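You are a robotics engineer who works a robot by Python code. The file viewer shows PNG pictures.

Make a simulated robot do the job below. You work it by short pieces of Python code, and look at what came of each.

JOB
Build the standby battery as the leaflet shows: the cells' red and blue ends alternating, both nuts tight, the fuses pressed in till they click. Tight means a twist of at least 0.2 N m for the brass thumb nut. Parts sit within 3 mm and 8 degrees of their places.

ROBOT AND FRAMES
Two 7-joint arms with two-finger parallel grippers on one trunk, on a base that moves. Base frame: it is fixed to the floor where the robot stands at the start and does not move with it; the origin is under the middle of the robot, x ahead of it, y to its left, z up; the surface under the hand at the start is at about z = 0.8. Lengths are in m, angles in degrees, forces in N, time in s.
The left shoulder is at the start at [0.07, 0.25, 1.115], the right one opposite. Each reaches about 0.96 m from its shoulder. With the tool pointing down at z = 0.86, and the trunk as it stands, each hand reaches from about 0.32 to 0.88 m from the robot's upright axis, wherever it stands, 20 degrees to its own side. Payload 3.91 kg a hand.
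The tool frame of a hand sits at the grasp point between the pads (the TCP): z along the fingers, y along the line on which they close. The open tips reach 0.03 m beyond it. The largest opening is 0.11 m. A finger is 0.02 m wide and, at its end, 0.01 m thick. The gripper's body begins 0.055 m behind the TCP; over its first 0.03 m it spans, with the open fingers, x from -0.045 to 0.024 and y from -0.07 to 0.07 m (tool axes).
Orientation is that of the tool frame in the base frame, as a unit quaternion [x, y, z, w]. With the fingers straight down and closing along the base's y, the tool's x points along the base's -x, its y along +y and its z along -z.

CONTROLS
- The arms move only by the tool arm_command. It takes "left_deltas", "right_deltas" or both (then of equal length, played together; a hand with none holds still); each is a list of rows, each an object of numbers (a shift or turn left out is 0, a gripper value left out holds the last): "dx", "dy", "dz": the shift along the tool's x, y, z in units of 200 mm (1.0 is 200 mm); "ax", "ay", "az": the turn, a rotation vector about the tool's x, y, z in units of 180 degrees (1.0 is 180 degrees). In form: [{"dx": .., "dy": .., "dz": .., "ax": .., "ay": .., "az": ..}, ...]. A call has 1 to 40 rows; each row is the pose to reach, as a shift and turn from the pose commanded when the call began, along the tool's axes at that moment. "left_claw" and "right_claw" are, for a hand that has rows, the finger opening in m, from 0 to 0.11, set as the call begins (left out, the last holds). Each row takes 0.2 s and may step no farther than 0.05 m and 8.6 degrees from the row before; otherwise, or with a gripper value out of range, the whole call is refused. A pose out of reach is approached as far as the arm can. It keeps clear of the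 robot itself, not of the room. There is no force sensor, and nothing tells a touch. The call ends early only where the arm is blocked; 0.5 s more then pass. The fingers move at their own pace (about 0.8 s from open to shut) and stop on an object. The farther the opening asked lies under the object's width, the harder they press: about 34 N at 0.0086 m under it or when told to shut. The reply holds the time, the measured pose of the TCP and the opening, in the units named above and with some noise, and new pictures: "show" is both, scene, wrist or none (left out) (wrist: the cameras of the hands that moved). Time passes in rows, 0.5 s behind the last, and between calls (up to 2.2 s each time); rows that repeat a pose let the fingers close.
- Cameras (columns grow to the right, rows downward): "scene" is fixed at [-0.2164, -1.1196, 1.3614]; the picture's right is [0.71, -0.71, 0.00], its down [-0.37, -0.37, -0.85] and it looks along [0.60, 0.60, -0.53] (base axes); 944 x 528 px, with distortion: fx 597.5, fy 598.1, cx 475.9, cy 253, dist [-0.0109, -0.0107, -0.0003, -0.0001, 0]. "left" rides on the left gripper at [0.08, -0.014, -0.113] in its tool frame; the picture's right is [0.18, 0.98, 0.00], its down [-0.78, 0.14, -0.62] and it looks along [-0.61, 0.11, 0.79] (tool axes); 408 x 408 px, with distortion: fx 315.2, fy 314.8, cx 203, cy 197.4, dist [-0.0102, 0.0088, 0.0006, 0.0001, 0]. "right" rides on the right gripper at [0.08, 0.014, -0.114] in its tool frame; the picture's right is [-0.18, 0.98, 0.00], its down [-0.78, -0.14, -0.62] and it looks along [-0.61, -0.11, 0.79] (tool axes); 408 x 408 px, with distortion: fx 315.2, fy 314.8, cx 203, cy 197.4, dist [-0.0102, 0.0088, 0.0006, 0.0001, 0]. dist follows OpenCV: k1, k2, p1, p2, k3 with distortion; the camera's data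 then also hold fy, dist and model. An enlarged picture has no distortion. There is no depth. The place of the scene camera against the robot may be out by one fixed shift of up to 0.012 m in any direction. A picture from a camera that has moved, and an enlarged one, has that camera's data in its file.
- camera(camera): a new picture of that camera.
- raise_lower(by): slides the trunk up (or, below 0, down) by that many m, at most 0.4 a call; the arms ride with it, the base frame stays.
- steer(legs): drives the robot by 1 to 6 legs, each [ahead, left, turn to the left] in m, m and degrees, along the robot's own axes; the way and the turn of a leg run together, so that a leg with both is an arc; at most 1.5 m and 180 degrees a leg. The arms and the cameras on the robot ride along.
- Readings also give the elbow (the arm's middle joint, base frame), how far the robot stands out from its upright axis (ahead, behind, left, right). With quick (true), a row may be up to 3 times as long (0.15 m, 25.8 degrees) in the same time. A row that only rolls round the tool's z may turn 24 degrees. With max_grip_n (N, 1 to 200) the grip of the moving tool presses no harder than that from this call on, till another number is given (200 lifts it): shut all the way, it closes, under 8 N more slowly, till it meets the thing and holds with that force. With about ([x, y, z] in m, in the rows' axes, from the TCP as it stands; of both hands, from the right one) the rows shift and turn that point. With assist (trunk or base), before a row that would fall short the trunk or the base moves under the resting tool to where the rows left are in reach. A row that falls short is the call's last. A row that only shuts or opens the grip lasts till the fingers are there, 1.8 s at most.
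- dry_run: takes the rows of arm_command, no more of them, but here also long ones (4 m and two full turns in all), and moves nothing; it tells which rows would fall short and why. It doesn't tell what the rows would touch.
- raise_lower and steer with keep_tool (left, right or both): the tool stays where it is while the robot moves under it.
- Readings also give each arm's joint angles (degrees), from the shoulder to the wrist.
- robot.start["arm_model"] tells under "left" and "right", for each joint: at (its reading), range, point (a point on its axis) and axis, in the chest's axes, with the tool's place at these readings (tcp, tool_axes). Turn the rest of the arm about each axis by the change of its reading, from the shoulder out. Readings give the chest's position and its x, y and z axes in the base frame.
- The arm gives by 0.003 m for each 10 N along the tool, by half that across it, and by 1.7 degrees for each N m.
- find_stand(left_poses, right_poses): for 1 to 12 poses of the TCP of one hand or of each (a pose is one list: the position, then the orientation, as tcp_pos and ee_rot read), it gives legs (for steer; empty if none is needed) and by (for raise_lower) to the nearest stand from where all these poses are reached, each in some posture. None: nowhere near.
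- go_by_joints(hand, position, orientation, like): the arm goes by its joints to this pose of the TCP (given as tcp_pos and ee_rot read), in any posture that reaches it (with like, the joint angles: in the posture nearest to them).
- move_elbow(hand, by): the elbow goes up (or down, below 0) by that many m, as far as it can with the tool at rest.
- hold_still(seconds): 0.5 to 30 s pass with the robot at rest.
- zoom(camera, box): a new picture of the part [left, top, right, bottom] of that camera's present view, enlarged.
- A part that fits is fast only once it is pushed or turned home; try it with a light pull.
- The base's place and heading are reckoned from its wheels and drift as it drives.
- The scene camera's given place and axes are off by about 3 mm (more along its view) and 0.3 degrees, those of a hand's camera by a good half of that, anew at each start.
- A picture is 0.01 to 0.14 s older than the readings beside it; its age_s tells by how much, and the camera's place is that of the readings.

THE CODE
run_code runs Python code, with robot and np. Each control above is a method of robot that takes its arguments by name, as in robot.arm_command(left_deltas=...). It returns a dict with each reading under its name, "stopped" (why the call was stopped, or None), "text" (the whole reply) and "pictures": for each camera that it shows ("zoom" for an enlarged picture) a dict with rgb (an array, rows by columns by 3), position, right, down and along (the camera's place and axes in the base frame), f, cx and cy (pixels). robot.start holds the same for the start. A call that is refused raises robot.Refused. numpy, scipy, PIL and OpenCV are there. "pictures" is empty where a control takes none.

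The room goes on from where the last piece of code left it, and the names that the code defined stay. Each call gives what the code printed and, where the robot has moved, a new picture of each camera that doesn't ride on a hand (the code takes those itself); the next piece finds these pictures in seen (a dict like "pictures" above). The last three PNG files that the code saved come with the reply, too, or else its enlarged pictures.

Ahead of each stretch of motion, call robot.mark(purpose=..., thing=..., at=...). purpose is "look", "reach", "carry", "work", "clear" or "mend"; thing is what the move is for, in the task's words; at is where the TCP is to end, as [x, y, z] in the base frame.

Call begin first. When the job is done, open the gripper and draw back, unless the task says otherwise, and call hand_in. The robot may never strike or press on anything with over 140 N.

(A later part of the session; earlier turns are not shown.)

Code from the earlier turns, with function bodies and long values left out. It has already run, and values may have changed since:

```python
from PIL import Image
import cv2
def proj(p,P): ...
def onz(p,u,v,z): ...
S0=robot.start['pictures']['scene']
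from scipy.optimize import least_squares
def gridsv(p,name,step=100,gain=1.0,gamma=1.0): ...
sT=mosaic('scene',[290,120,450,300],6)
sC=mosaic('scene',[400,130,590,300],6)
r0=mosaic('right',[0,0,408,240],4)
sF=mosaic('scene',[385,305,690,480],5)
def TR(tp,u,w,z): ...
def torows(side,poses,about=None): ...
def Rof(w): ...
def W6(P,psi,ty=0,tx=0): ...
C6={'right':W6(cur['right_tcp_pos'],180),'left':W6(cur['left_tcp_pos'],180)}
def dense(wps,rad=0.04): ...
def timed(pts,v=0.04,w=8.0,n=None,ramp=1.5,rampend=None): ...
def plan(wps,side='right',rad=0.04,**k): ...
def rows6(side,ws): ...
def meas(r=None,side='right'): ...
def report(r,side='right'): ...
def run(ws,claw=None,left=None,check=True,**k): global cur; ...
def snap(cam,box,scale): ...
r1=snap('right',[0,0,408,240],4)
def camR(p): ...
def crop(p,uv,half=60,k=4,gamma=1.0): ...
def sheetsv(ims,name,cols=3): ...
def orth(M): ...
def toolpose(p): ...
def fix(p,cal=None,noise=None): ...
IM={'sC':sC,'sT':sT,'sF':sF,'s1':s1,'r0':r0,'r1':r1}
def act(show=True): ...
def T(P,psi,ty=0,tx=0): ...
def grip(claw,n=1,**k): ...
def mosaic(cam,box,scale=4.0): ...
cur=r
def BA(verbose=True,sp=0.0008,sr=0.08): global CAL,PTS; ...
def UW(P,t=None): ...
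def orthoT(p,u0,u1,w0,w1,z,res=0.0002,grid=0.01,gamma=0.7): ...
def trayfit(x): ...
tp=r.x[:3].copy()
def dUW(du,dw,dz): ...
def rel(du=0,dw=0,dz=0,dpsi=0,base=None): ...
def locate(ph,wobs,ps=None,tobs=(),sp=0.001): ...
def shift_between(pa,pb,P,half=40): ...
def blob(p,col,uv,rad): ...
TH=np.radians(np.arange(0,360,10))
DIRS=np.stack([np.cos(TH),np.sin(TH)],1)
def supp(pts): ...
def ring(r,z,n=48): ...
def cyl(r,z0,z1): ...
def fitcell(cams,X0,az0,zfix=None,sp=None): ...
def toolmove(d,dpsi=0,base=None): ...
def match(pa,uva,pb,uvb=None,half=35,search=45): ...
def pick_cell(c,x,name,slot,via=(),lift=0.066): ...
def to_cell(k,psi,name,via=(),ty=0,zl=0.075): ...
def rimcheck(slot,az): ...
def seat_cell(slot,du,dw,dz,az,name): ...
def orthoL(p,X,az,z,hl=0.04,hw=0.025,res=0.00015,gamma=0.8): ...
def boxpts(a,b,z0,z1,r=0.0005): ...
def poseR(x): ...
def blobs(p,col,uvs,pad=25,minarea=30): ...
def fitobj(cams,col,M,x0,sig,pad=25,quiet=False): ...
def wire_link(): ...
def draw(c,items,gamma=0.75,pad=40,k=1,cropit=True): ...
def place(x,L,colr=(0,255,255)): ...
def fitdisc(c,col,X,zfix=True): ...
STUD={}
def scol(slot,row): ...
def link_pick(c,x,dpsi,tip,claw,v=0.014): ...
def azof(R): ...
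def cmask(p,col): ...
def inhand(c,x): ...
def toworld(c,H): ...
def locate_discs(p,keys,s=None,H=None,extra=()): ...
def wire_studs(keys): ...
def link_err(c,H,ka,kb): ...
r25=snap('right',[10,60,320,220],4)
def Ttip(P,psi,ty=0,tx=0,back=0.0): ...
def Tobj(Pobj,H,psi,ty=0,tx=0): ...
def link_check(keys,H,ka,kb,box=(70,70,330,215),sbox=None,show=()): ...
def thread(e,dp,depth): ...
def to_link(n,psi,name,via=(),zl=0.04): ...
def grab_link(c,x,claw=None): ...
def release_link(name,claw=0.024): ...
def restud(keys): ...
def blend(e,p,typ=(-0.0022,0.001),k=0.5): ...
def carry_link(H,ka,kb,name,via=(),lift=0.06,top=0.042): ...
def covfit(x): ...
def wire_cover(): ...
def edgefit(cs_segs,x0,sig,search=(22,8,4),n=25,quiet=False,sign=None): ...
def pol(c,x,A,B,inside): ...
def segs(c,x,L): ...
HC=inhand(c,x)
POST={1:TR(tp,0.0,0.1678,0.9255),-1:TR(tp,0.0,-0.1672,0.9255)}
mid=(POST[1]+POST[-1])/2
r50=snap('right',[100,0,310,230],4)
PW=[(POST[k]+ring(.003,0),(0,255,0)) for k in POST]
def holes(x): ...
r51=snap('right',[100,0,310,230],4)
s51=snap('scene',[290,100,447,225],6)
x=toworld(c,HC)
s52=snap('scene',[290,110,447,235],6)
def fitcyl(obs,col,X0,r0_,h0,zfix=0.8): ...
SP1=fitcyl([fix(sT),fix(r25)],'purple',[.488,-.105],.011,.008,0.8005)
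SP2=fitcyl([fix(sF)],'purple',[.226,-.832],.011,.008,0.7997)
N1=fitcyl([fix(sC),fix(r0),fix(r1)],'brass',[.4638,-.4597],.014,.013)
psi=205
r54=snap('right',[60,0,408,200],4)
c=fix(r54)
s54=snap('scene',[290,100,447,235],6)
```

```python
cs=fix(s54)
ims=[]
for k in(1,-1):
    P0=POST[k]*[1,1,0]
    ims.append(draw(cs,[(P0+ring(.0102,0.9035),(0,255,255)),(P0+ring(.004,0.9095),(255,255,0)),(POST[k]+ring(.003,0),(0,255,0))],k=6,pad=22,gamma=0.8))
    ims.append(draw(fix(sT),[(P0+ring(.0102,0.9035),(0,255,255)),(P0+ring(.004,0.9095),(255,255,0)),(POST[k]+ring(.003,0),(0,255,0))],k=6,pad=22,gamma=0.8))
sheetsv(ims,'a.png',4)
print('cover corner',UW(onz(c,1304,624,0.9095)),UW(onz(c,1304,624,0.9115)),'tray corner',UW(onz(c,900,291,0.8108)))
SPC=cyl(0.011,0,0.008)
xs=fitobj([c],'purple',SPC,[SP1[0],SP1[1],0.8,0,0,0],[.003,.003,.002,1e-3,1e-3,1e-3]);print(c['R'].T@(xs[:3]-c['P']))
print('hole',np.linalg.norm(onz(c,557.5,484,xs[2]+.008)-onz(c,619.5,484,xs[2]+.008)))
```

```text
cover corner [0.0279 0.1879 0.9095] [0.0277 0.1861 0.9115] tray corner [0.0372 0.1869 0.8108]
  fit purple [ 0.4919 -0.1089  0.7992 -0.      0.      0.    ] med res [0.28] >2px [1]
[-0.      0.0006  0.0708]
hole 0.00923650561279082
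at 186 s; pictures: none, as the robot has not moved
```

View /workdir/runs/start0/a.png

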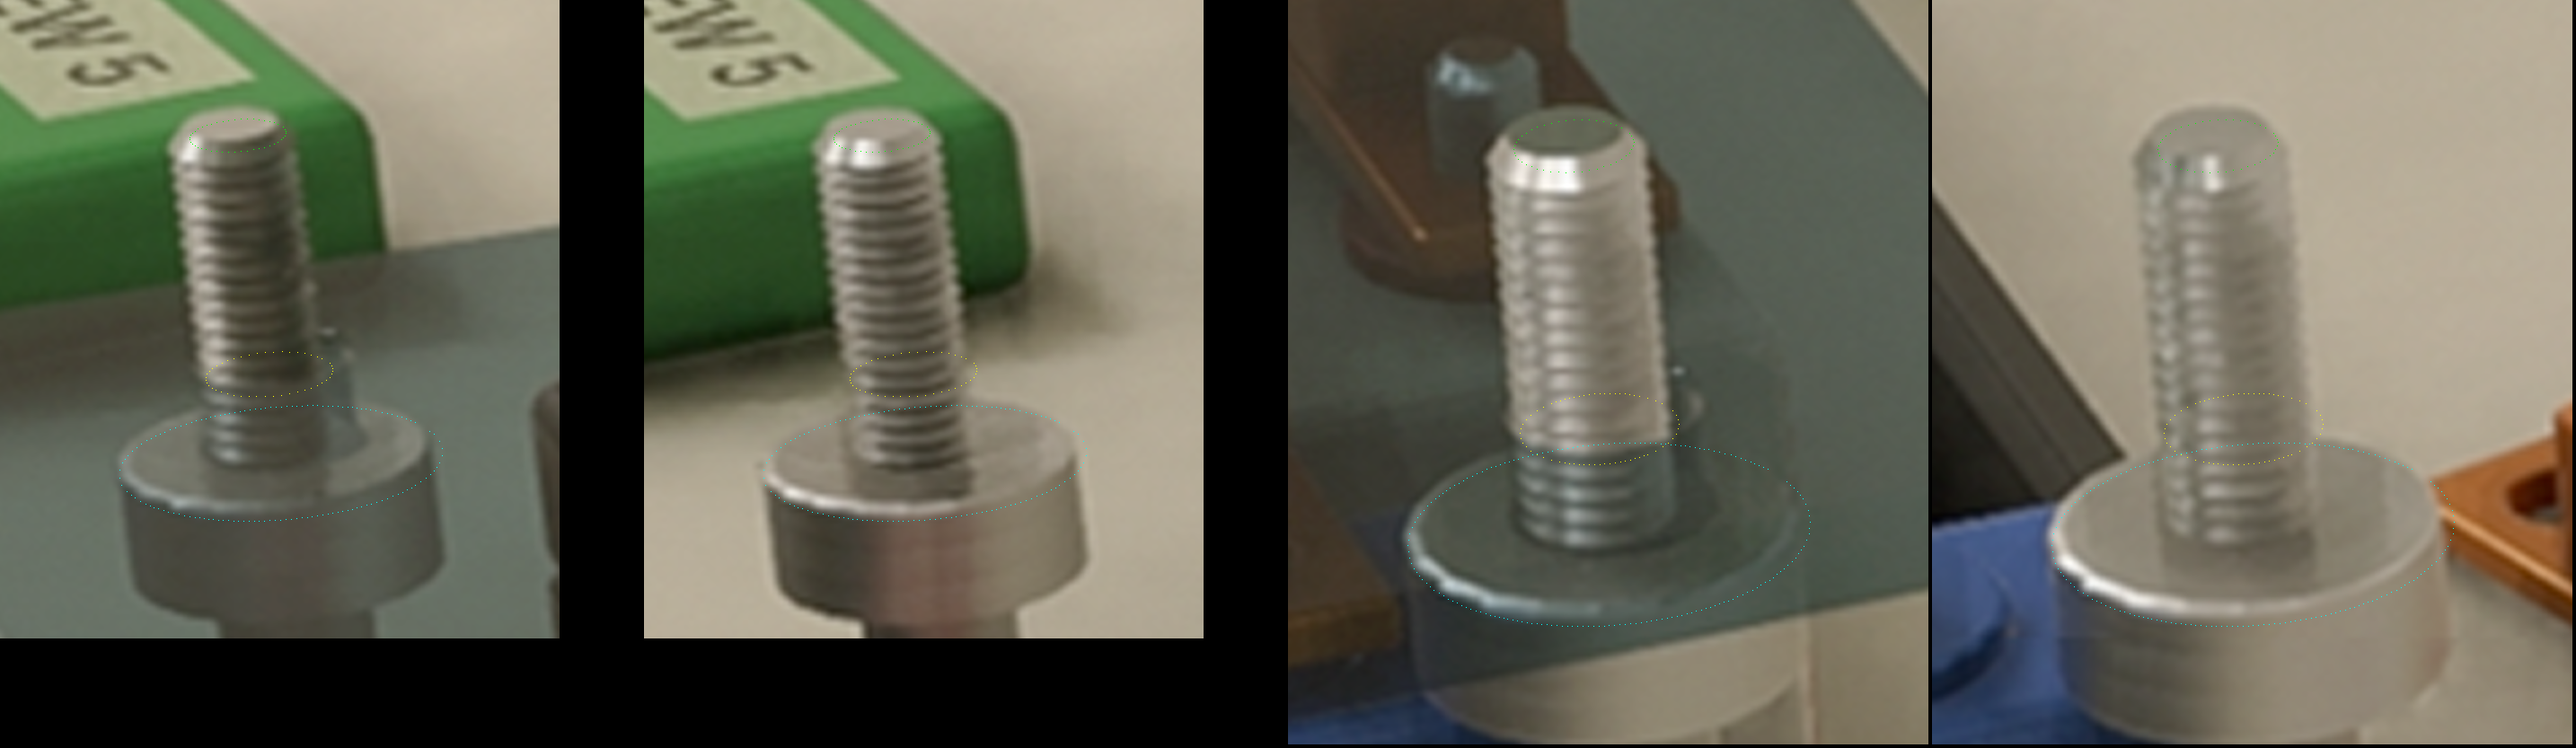

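```python
print('corner in tool',c['R'].T@(onz(c,1304,624,0.9105)-c['P']))
d=xs[:3]-c['P'];b=C6['right']
run(plan([b+[d[0],d[1],-0.006,-10,0,0],b+[d[0],d[1],d[2]+0.0316,-10,0,0]],v=0.014,rad=0.004));act()
grip(0.0)
r55=snap('right',[150,85,252,187],4);c=fix(r55);print(cur['right_width'])
gridsv(r55,'a.png',step=50,gamma=0.7)
```

```text
corner in tool [ 0.0277  0.0531 -0.0404]
t=187.0 stop=None cmd=[  0.4918  -0.1107   0.8258 195.       0.       0.    ] err_mm=[-3.   1.3  4.9] err_deg=[ 0.07  0.36 -0.05] w=0.0374
   q=[51.0, 31.9, -84.9, 99.7, 54.7, -80.4, 54.6] elbow=[0.3421, -0.4464, 1.0979] chest=[0.0048, 0.0003, 1.3146] base=[0.0029, -0.0028, -0.1]
  actual [ 0.4893 -0.1091  0.8298] off_mm [-2.4  1.6  4. ] off_deg [-0.01  0.25 -0.19]
t=187.5 stop=None cmd=[  0.4918  -0.1107   0.8258 195.       0.       0.    ] err_mm=[-2.2  0.2  3.8] err_deg=[-0.04  0.34 -0.18] w=0.0207
   q=[51.1, 31.9, -84.9, 99.7, 54.7, -80.4, 54.6] elbow=[0.3449, -0.4437, 1.0982] chest=[0.0051, 0.0002, 1.3146] base=[0.0029, -0.0028, -0.1]
0.0207
at 188 s; pictures: scene, a.png
```

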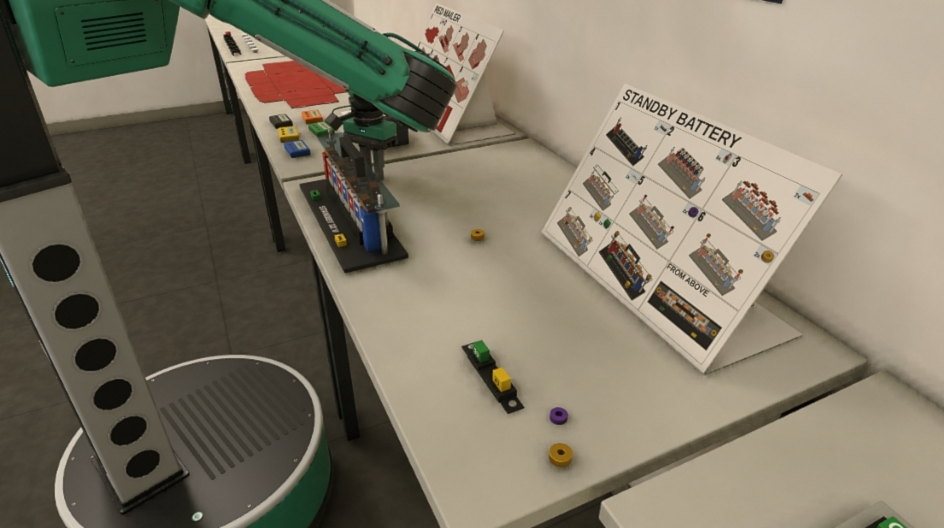

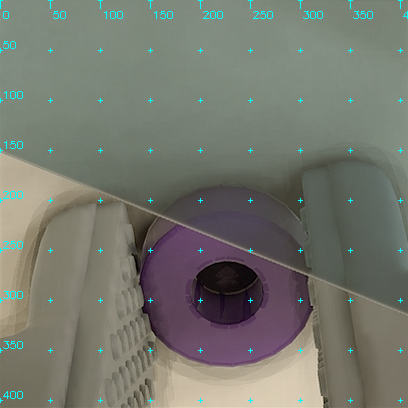

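```python
tc=fix(r55);Xh=onz(tc,229,293,0.8+0.008);print(tc['R'].T@(Xh-tc['P']))
HS=(np.array([0.0,0.0,0.0305]),np.diag([1,-1,-1.]))
OFF=np.array([-0.002,0.0012,0.004]);g=Tobj(POST[1]+[0,0,0.004],HS,195)
robot.mark(purpose='carry',thing='first spacer',at=[POST[1][0],POST[1][1],0.942])
run(plan([rel(0,0,0.152),Tobj(POST[1]+[0,0,0.03],HS,195),g],rad=[0.03,0.012],rampend=3));act()
r56=snap('right',[90,30,300,200],4);uv=proj(fix(S0),POST[1]);s56=snap('scene',[uv[0]-78,uv[1]-43,uv[0]+79,uv[1]+44],6)
c=fix(r56);x=fitobj([c],'purple',SPC,toworld(c,HS),[.002,.001,.002,1e-3,1,1]);HS=inhand(c,x);print(HS[0])
def wire_sp(h=0.008,r=0.011,rh=0.0046): return [ring(r,0),ring(r,h),ring(rh,h)]
def wire_post(k): return [(POST[k]+ring(.003,0),(0,255,0)),(POST[k]*[1,1,0]+ring(.0102,0.904),(0,255,0)),(POST[k]*[1,1,0]+ring(.004,0.904),(0,255,0))]
sheetsv([draw(c,place(x,wire_sp())+wire_post(1)+wire_studs([(0,-1),(1,1),(1,-1)]),cropit=False),draw(fix(s56),place(x,wire_sp())+wire_post(1),k=4,pad=25)],'a.png',2)
```

```text
[-0.0012  0.0002  0.0221]
t=189.6 stop=None cmd=[  0.414  -0.083   0.956 195.      0.      0.   ] err_mm=[-4.1  0.6  3.1] err_deg=[-0.03  0.23 -0.18] w=0.0207
   q=[55.6, 32.5, -81.1, 121.6, 60.1, -95.9, 70.4] elbow=[0.3598, -0.4474, 1.1206] chest=[0.0054, 0.0011, 1.3154] base=[0.0029, -0.0028, -0.1]
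  actual [ 0.4117 -0.0814  0.9586] off_mm [-2.2  1.6  2.6] off_deg [-0.15  0.2  -0.27]
  fit purple [   0.4139   -0.081     0.9266 -165.274     0.4308   -0.0746] med res [0.37] >2px [7]
[-0.0023 -0.0001  0.032 ]
at 190 s; pictures: scene, a.png
```

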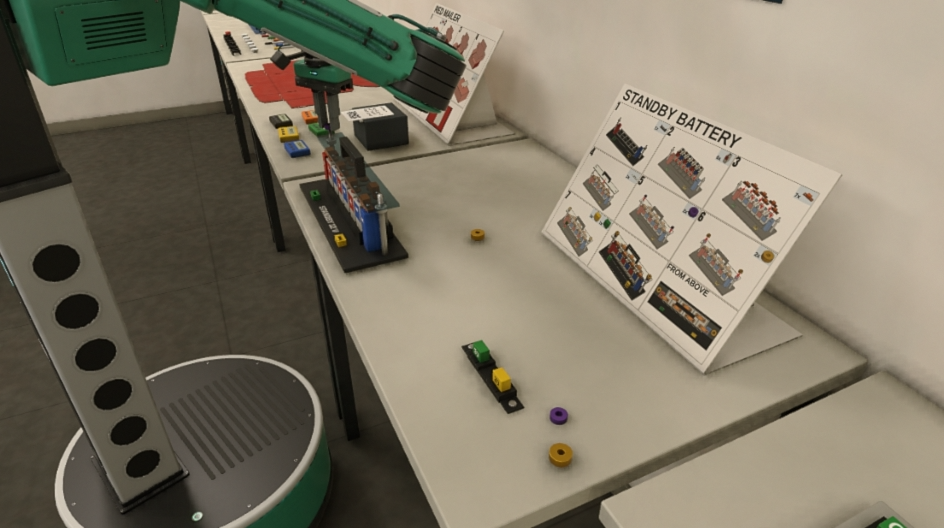

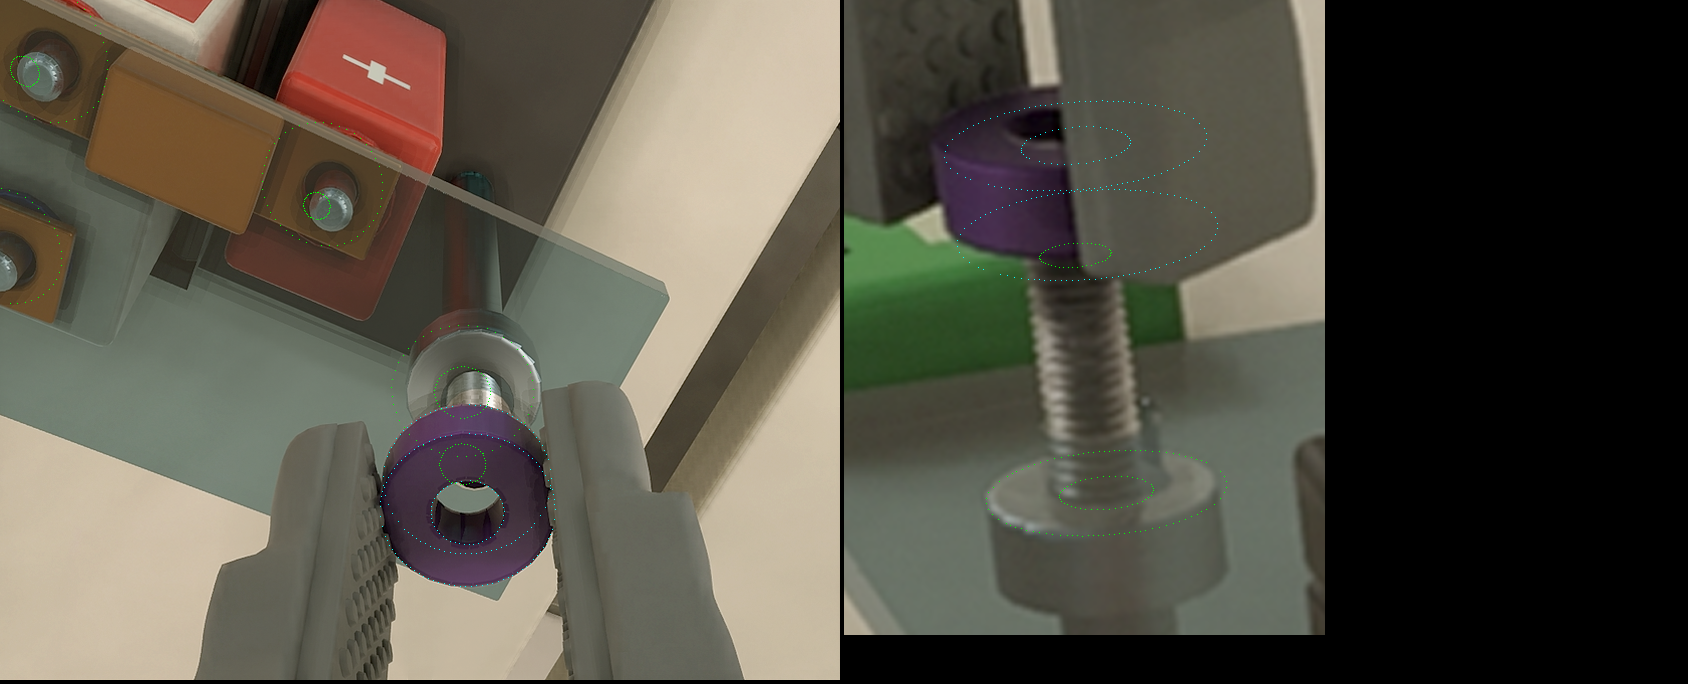

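```python
def joint(ph,ps,col,M,x0,wobs,smask=None,hmask=None,sig=(.003,.003,.003,1e-3,.5,.5),hedges=()):
    c=fix(ph,noise=np.zeros(6));x0=np.array(x0,float);sig=np.array(sig)
    sh=supp(blobs(c,col,proj(c,x0[:3]+M@poseR(x0).T),20));hm=np.ones(len(TH),bool) if hmask is None else hmask
    if ps is not None:
        cs=fix(ps);ss=supp(blobs(cs,col,proj(cs,x0[:3]+M@poseR(x0).T),14,10));sm=np.ones(len(TH),bool) if smask is None else smask
    def f(y):
        c=fix(ph,noise=y[:6]);x=y[6:];Wd=x[:3]+M@poseR(x).T
        return (supp(proj(c,Wd))-sh)[hm],((supp(proj(cs,Wd))-ss)[sm] if ps is not None else np.zeros(0)),np.concatenate([proj(c,X)-uv for X,uv in wobs]+[np.zeros(0)])
    y=np.r_[np.zeros(6),x0]
    for sc in(6,2,1):
        def g(y):
            a,b,w=f(y);e=np.r_[a,b];return np.r_[np.sign(e)*sc*np.sqrt(np.log1p((e/sc)**2))/1.5,w/1.2,y[:3]/0.001,y[3:6]/np.radians(0.08),(y[6:]-x0)/sig]
        y=least_squares(g,y,x_scale=[.001]*9+[1]*3).x
    a,b,w=f(y);ph['noise']=y[:6];c=fix(ph)
    print('  noise',np.round(y[:3]*1000,1),'off',np.round((c['P']-ph['c6'][:3])*1000,1),'res',np.round(np.median(np.abs(a)),2),np.round(np.median(np.abs(b)),2) if len(b) else '',np.round(w,1),'in hand',inhand(c,y[6:])[0],y[9:])
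    return c,y[6:]
deg=np.degrees(TH)
c,x=joint(r56,s56,'purple',SPC,x,[(STUD[0,-1],(331,212)),(STUD[1,-1],(37,79))],smask=(deg>=100)&(deg<=255),hmask=~(((deg>150)&(deg<200))|(deg<20)|(deg>330)))
e=UW(POST[1])-UW(x[:3]);print(e*1000)
sheetsv([draw(c,place(x,wire_sp())+wire_post(1),k=2,pad=20),draw(fix(s56),place(x,wire_sp())+wire_post(1),k=4,pad=25)],'a.png',2)
```

```text
noise [-0.9 -1.6  0.6] off [-3.2  0.   3.2] res 1.04 0.8 [-2.7 -0.1  2.  -0.4] in hand [-0.0013  0.0002  0.0302] [-165.274     0.2492   -0.1541]
[-0.2293  0.6839 -3.5158]
at 190 s; pictures: a.png
```

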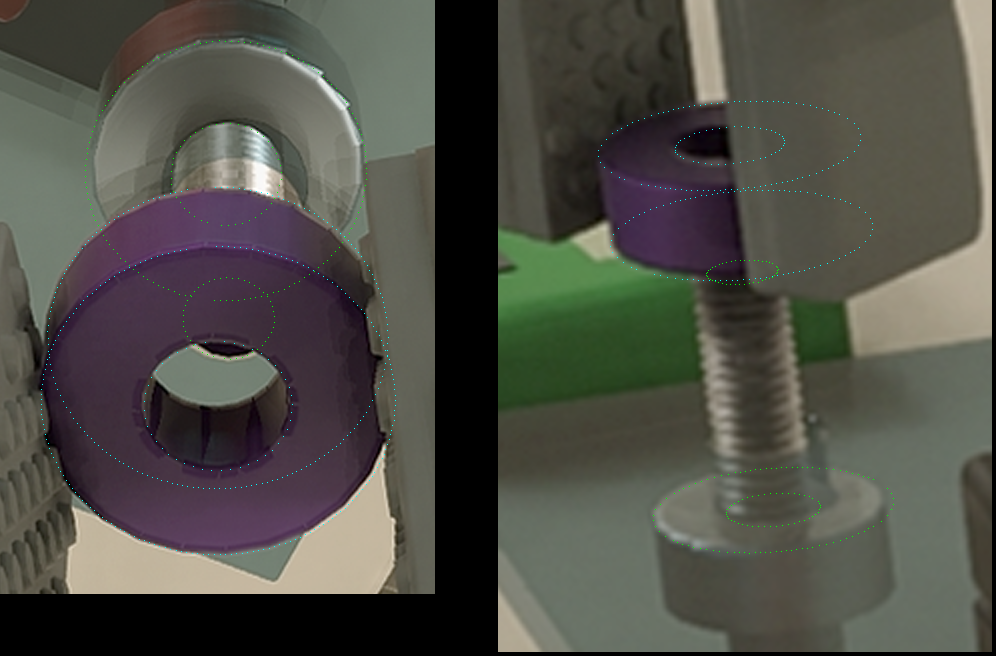

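```python
def slide(e,depth):
    du,dw,z=e;zs=[min(0,z+0.0025)*0.5,z+0.0008,z-0.0015,z-0.0045]+list(np.linspace(z-0.0045,z-depth,4)[1:])
    run([rel(du,dw,zz) for zz in zs]);act()
slide(blend(e,r56,typ=(-0.002,0.001)),0.015)
s57=snap('scene',[uv[0]-78,uv[1]-43,uv[0]+79,uv[1]+44],6);r57=snap('right',[150,85,252,187],4)
x=np.r_[POST[1][:2],0.9105,0,0,0]
sheetsv([r57['rgb'],draw(fix(s57),place(x,wire_sp())+wire_post(1),k=4,pad=25)],'a.png',2)
```

```text
corr [-0.6   0.02 -3.52]
t=191.4 stop=None cmd=[  0.4134  -0.0828   0.9375 195.       0.       0.    ] err_mm=[-2.   0.9  3.9] err_deg=[-0.01  0.11 -0.07] w=0.0207
   q=[55.1, 32.6, -83.0, 120.2, 58.5, -93.7, 69.8] elbow=[0.3577, -0.4504, 1.1159] chest=[0.005, 0.0012, 1.315] base=[0.0029, -0.0028, -0.1]
  actual [ 0.4125 -0.0822  0.9393] off_mm [-0.9  0.6  1.8] off_deg [-0.09  0.07 -0.28]
at 191 s; pictures: scene, a.png
```

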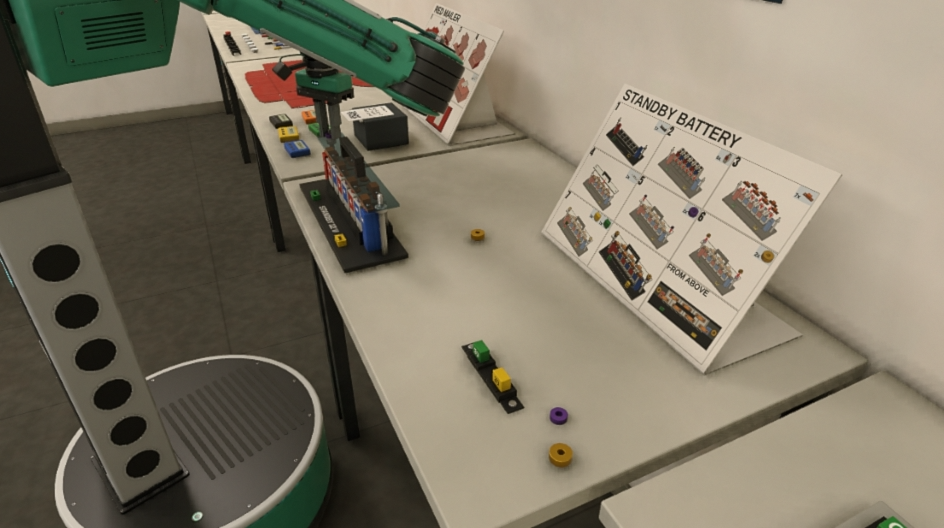

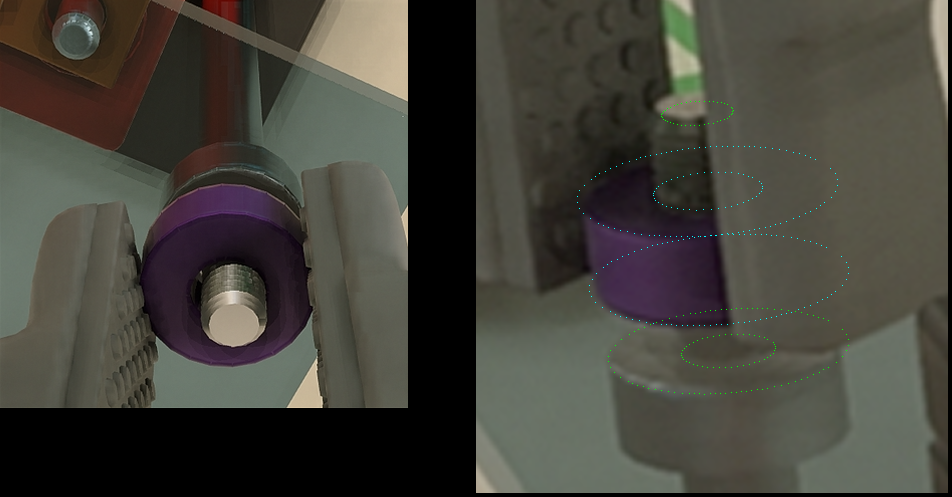

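```python
robot.mark(purpose='clear',thing='first spacer',at=[POST[1][0],POST[1][1],0.975]);run([rel(0,0,0.001)],claw=0.036,check=False)
OFF=np.array([-0.002,0.0008,0.003]);psi=200
robot.mark(purpose='reach',thing='second spacer',at=[SP2[0],SP2[1],0.832])
run(plan([rel(0,0,0.04),T(TR(tp,0.07,0.07,0.98),196),T(TR(tp,0.075,-0.25,0.975),198),T([SP2[0],SP2[1],0.92],psi),T([SP2[0],SP2[1],0.868],psi)],rad=[0.015,0.08,0.1,0.035],rampend=2.5));act()
r58=snap('right',[60,20,380,200],4);c=fix(r58)
xs=fitobj([c],'purple',SPC,[SP2[0],SP2[1],0.8,0,0,0],[.003,.003,.001,1e-3,1e-3,1e-3]);print(c['R'].T@(xs[:3]-c['P']))
Image.fromarray(draw(c,place(xs,wire_sp()),cropit=False)).save('a.png')
s58=snap('scene',[uv[0]-78,uv[1]-43,uv[0]+79,uv[1]+44],6);Image.fromarray(draw(fix(s58),place(x,wire_sp())+wire_post(1),k=4,pad=25)).save('b.png')
```

```text
t=192.0 stop=None cmd=[  0.4134  -0.0828   0.9385 195.       0.       0.    ] err_mm=[-1.6  0.4  3. ] err_deg=[-0.03  0.23 -0.07] w=0.0357
   q=[55.2, 32.7, -82.9, 120.2, 58.7, -93.8, 69.8] elbow=[0.3577, -0.4504, 1.1159] chest=[0.0053, 0.0012, 1.3149] base=[0.0029, -0.0028, -0.1]
t=198.0 stop=None cmd=[  0.2258  -0.8368   0.865  200.       0.       0.    ] err_mm=[-3.1  2.1  2.7] err_deg=[-0.04  0.23  0.15] w=0.0357
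   q=[48.9, 96.5, -105.3, 69.6, 122.7, -41.3, -62.9] elbow=[0.0458, -0.6509, 1.3307] chest=[0.0039, -0.0021, 1.3174] base=[0.0029, -0.0028, -0.1]
  actual [ 0.2227 -0.8343  0.8675] off_mm [-3.1  2.5  2.5] off_deg [-0.04  0.33  0.11]
  fit purple [ 0.2246 -0.8366  0.7988 -0.      0.      0.    ] med res [0.29] >2px [0]
[-0.0015 -0.0029  0.0687]
at 198 s; pictures: scene, a.png, b.png
```

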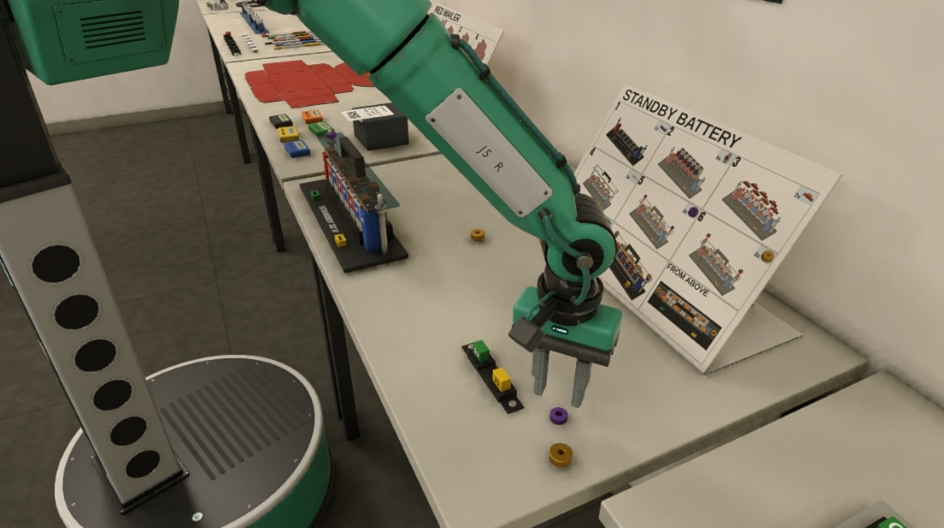

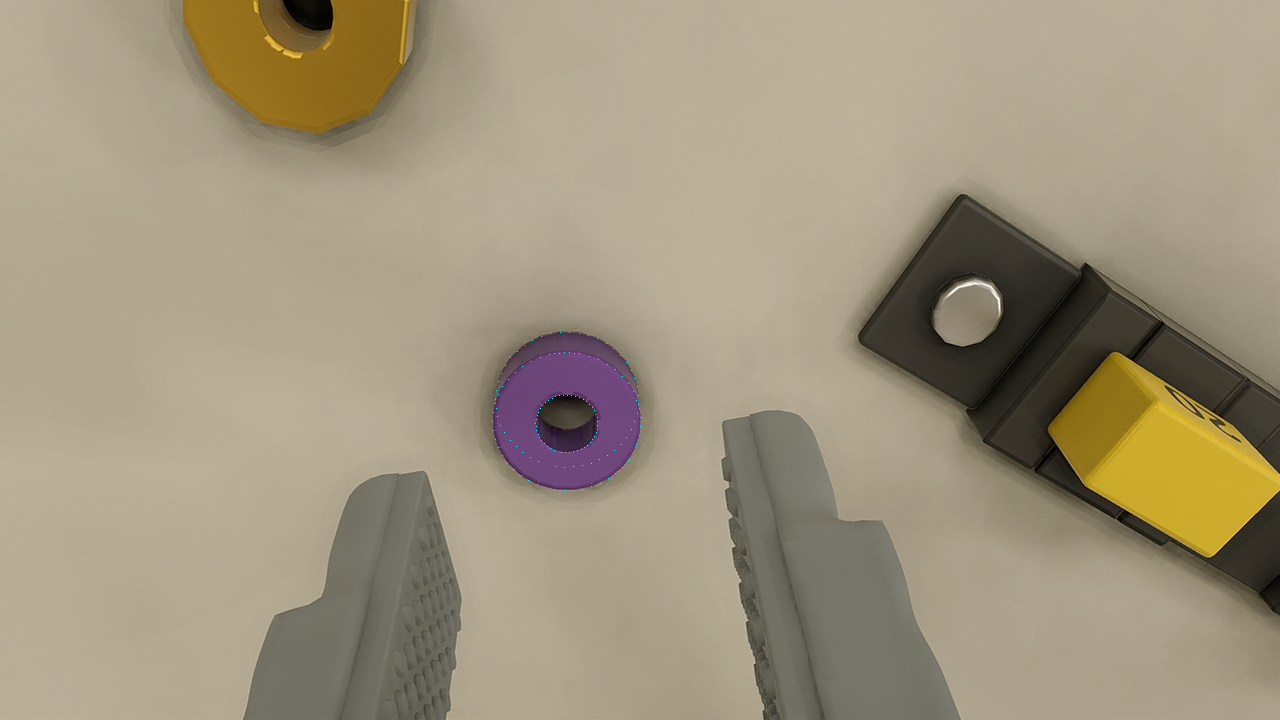

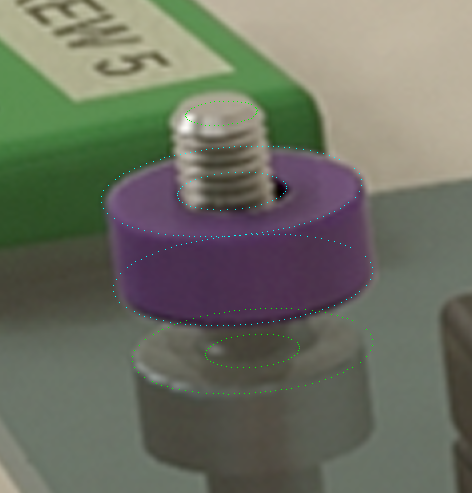

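```python
SPC=cyl(0.0109,0,0.008)
xs=fitobj([c],'purple',SPC,[SP2[0],SP2[1],0.8,0,0,0],[.003,.003,.0005,1e-3,1e-3,1e-3])
d=xs[:3]-c['P'];b=C6['right'];print(d)
run(plan([b+[d[0],d[1],-0.008,0,0,0],b+[d[0],d[1],d[2]+0.0318,0,0,0]],v=0.014,rad=0.006));act()
grip(0.0);assert 0.019<cur['right_width']<0.023
r59=snap('right',[150,85,252,187],4);c=fix(r59)
x=fitobj([c],'purple',SPC,np.r_[c['P'][:2],0.7997,0,0,0],[.003,.003,.0005,1e-3,1e-3,1e-3]);HS=inhand(c,x);print(HS[0])
OFF=np.array([-0.0022,0.0012,0.0035]);g=Tobj(POST[-1]+[0,0,0.004],HS,psi)
robot.mark(purpose='carry',thing='second spacer',at=[POST[-1][0],POST[-1][1],0.942])
run(plan([rel(0,0,0.06),Tobj(TR(tp,0.015,-0.26,0.952),HS,psi),Tobj(POST[-1]+[0,0,0.028],HS,psi),g],rad=[0.05,0.06,0.012],rampend=3));act()
r60=snap('right',[90,30,340,200],4);uv=proj(fix(S0),POST[-1]);s60=snap('scene',[uv[0]-78,uv[1]-43,uv[0]+79,uv[1]+44],6)
c=fix(r60);x=toworld(c,HS)
sheetsv([draw(c,place(x,wire_sp())+wire_post(-1)+wire_studs([(7,-1),(6,1),(6,-1)]),cropit=False),draw(fix(s60),place(x,wire_sp())+wire_post(-1),k=4,pad=25)],'a.png',2)
```

```text
fit purple [ 0.2241 -0.8367  0.8    -0.      0.     -0.    ] med res [0.27] >2px [0]
[ 0.0014 -0.0024 -0.0676]
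t=199.2 stop=None cmd=[  0.2272  -0.8392   0.8292 200.       0.       0.    ] err_mm=[-1.4  1.3  2.4] err_deg=[0.07 0.25 0.15] w=0.0357
   q=[47.0, 91.4, -108.5, 64.3, 129.5, -38.3, -67.2] elbow=[0.0721, -0.6493, 1.3059] chest=[0.0041, -0.0022, 1.3175] base=[0.0029, -0.0028, -0.1]
  actual [ 0.2261 -0.8372  0.8331] off_mm [-1.2  2.   3.8] off_deg [0.09 0.19 0.05]
t=200.0 stop=None cmd=[  0.2272  -0.8392   0.8292 200.       0.       0.    ] err_mm=[-1.9  0.1  3.2] err_deg=[0.05 0.36 0.28] w=0.0196
   q=[47.0, 91.4, -108.5, 64.0, 129.7, -38.6, -67.4] elbow=[0.0721, -0.6493, 1.3059] chest=[0.0039, -0.0019, 1.3175] base=[0.0029, -0.0028, -0.1]
  fit purple [ 0.2252 -0.8391  0.7997 -0.      0.      0.    ] med res [0.31] >2px [5]
[ 0.0008 -0.      0.0335]
t=203.5 stop=None cmd=[  0.3019  -0.398    0.9595 200.       0.       0.    ] err_mm=[-3.9  1.9  2.7] err_deg=[-0.04  0.23  0.28] w=0.0196
   q=[43.7, 91.9, -79.1, 138.4, 63.0, -66.3, 32.1] elbow=[0.0778, -0.6512, 1.3125] chest=[0.0029, -0.0005, 1.3133] base=[0.0029, -0.0028, -0.1]
  actual [ 0.2983 -0.3959  0.9639] off_mm [-3.6  2.2  4.4] off_deg [0.03 0.17 0.13]
at 204 s; pictures: scene
```

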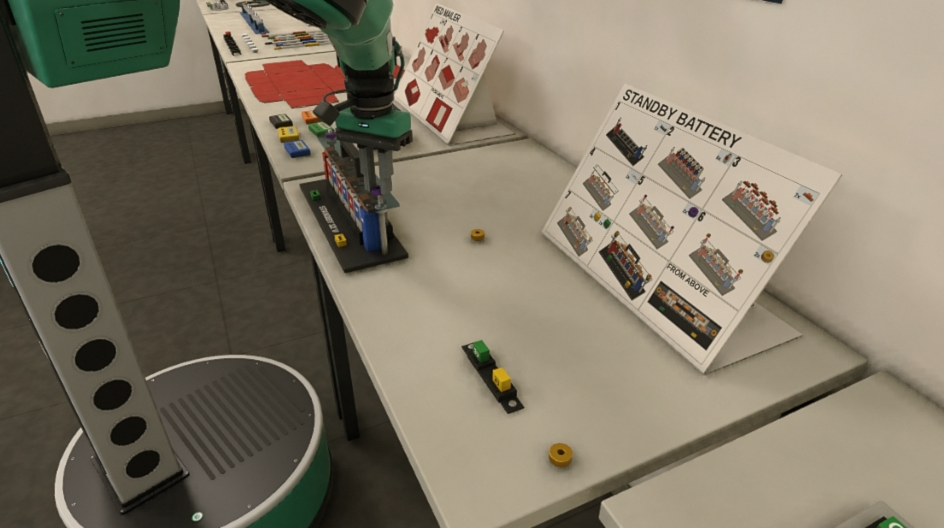

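View /workdir/runs/start0/a.png

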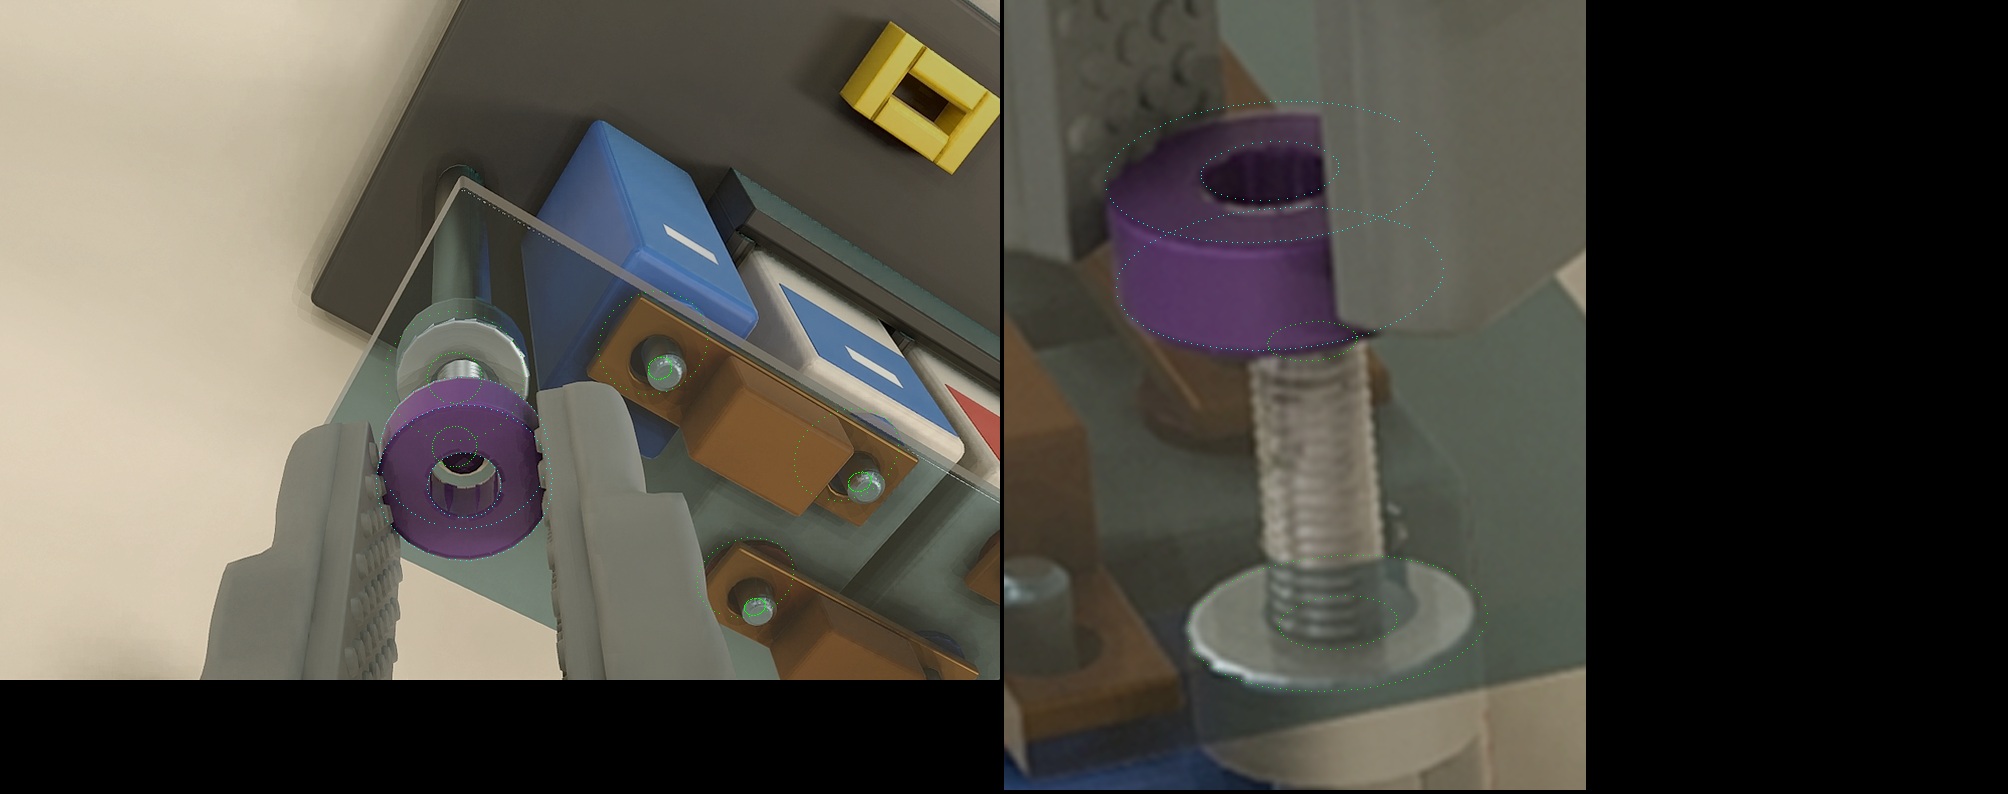

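```python
def sheetsv(ims,name,cols=3):
    rows=[ims[i:i+cols] for i in range(0,len(ims),cols)]
    Wd=max(sum(i.shape[1]+4 for i in r) for r in rows);Ht=sum(max(i.shape[0] for i in r)+4 for r in rows)
    o=np.zeros((Ht,Wd,3),np.uint8);y=0
    for r in rows:
        x=0
        for im in r: o[y:y+im.shape[0],x:x+im.shape[1]]=im;x+=im.shape[1]+4
        y+=max(i.shape[0] for i in r)+4
    if max(o.shape)>1900: s=1900/max(o.shape);o=cv2.resize(o,None,fx=s,fy=s,interpolation=cv2.INTER_AREA);print('sheet scaled',s)
    Image.fromarray(o).save(name)
POST={1:TR(tp,-0.0002,0.1678,0.9257),-1:TR(tp,-0.0003,-0.1672,0.9257)}
HM=~(((deg>150)&(deg<200))|(deg<20)|(deg>330))
c,x=joint(r60,s60,'purple',SPC,x,[(STUD[7,-1],(665,374)),(STUD[6,1],(759,613))],smask=(deg>=100)&(deg<=255),hmask=HM)
e=UW(POST[-1])-UW(x[:3]);print(e*1000)
im0=draw(c,place(x,wire_sp())+wire_post(-1),k=2,pad=20)
assert np.linalg.norm(e[:2])<0.003
slide(blend(e,r60,typ=(-0.0022,0.0012)),0.0155)
s61=snap('scene',[uv[0]-78,uv[1]-43,uv[0]+79,uv[1]+44],6);r61=snap('right',[150,85,252,187],4)
x=np.r_[POST[-1][:2],0.9105,0,0,0]
sheetsv([im0,r61['rgb'],draw(fix(s61),place(x,wire_sp())+wire_post(-1),k=4,pad=25)],'a.png',3)
```

```text
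noise [-0.5 -0.9 -0.8] off [-4.   1.3  3.6] res 0.26 0.66 [ 0.1 -0.2  0.2 -0.8] in hand [0.0012 0.     0.0329] [ 0.0691 -0.0865 -0.0084]
[ 1.8926  0.7256 -4.4864]
  corr [ 1.01  0.47 -4.49]
t=205.2 stop=None cmd=[  0.303   -0.3979   0.9395 200.       0.       0.    ] err_mm=[-1.5  1.6  3.8] err_deg=[0.05 0.36 0.17] w=0.0196
   q=[42.2, 89.7, -80.1, 136.2, 60.8, -65.2, 32.8] elbow=[0.0846, -0.6502, 1.2982] chest=[0.0025, -0.0005, 1.3135] base=[0.0029, -0.0028, -0.1]
  actual [ 0.3018 -0.3959  0.9421] off_mm [-1.1  2.1  2.7] off_deg [-0.09  0.4   0.14]
at 205 s; pictures: scene, a.png
```

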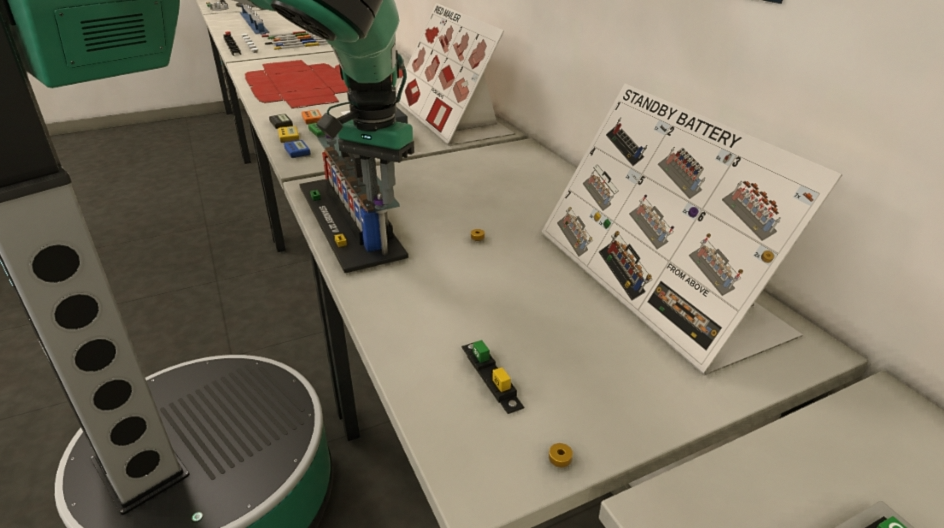

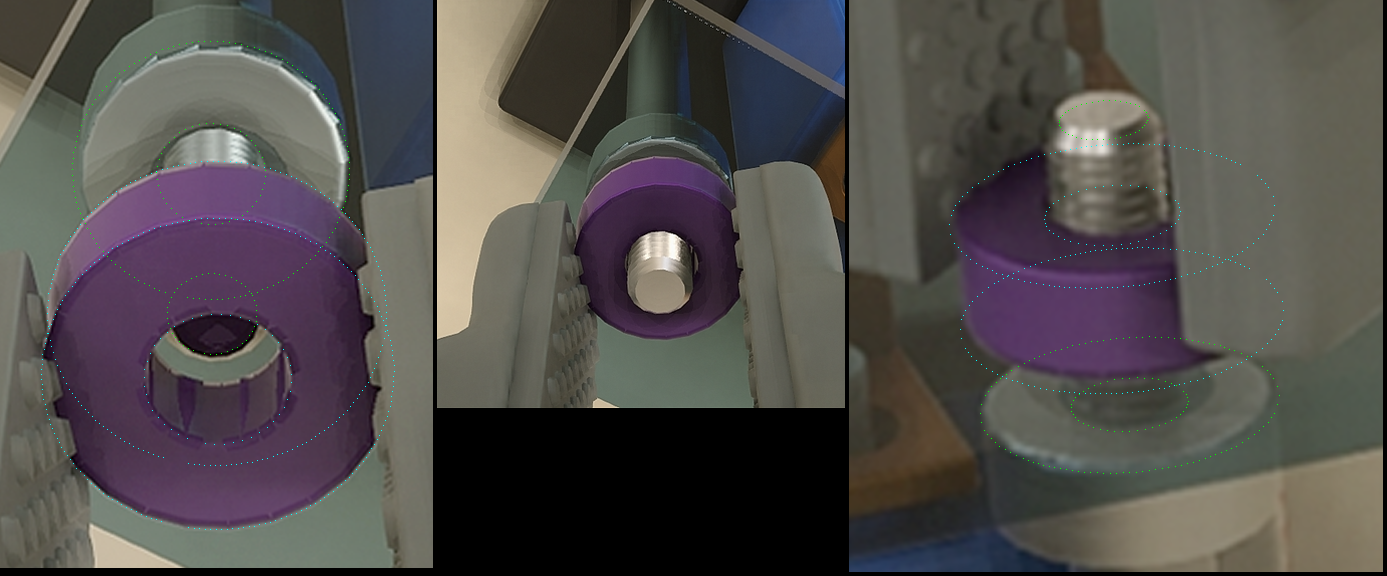

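```python
robot.mark(purpose='clear',thing='second spacer',at=[POST[-1][0],POST[-1][1],0.975]);run([rel(0,0,0.0)],claw=0.042,check=False)
def poly(r,z,n=12,ph=15):
    t=np.radians(ph+np.arange(n+1)*360/n);return np.stack([r*np.cos(t),r*np.sin(t),np.full(n+1,z)],1)
def nutmodel(r,h): return np.vstack([poly(r-.0004,0),poly(r,.0004),poly(r,h-.0004),poly(r-.0004,h)])
TH0,DIRS0=TH,DIRS
cams=[fix(IM['r1']),fix(IM['r0']),fix(sC)]
S=[(c,supp(blob(c,'brass',proj(c,np.r_[N1[:2],0.806]),0.022*c['f']/np.linalg.norm(np.r_[N1[:2],0.8]-c['position'])))) for c in cams]
best=min((least_squares(lambda y:np.concatenate([supp(proj(c,y[:3]+nutmodel(y[4],y[5])@poseR([0,0,0,y[3],0,0]).T))-s for c,s in S]),[N1[0],N1[1],0.8,a0,.0135,.013],x_scale=[.001,.001,.001,1,.001,.001],loss='cauchy') for a0 in(0,8,15,23)),key=lambda r:r.cost)
print(best.x,np.median(np.abs(best.fun)));NX=best.x
psi=NX[3]%30+270;print(psi)
OFF=np.array([-0.002,0.001,0.003])
robot.mark(purpose='reach',thing='first nut',at=[NX[0],NX[1],0.832])
run(plan([rel(0,0,0.036),T([NX[0]-0.015,NX[1]+0.005,0.965],psi-8),T([NX[0],NX[1],0.872],psi)],rad=[0.012,0.05],rampend=2.5));act()
r62=snap('right',[150,60,252,162],4);c=fix(r62)
NUT=nutmodel(NX[4],NX[5])
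xn=fitobj([c],'brass',NUT,[*NX[:4],0,0],[.003,.003,.0005,10,1e-3,1e-3]);print(c['R'].T@(xn[:3]-c['P']))
def wire_nut(): return [poly(NX[4],0),poly(NX[4],NX[5]),ring(.0043,NX[5])]
s62=snap('scene',[uv[0]-78,uv[1]-43,uv[0]+79,uv[1]+44],6)
sheetsv([draw(c,place(xn,wire_nut()),k=3,pad=20),draw(fix(s62),place(x,wire_sp())+wire_post(-1),k=4,pad=25)],'a.png',2)
```

```text
t=205.8 stop=None cmd=[  0.303   -0.3979   0.9395 200.       0.       0.    ] err_mm=[-1.   1.   2.9] err_deg=[ 0.27 -0.19  0.15] w=0.0428
   q=[41.9, 89.9, -80.3, 136.4, 59.8, -64.5, 33.2] elbow=[0.0862, -0.6511, 1.3001] chest=[0.0033, -0.0004, 1.3133] base=[0.0029, -0.0028, -0.1]
[ 0.4642 -0.4589  0.8022 13.8921  0.0133  0.011 ] 0.3657386869815866
283.8921435142458
t=209.0 stop=None cmd=[  0.4662  -0.4599   0.869  283.8921   0.       0.    ] err_mm=[-2.2 -0.3  2.2] err_deg=[0.03 0.41 0.17] w=0.0428
   q=[50.8, 73.1, -82.0, 103.4, 71.2, -64.5, -70.1] elbow=[0.1778, -0.6248, 1.2308] chest=[0.0042, -0.0015, 1.3127] base=[0.0029, -0.0028, -0.1]
  actual [ 0.4635 -0.4582  0.8709] off_mm [-2.7  1.8  1.9] off_deg [ 0.06  0.44 -0.04]
  fit brass [ 0.4634 -0.4599  0.8028 12.3487  0.     -0.    ] med res [0.37] >2px [2]
[0.0019 0.     0.0681]
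at 209 s; pictures: scene, a.png
```

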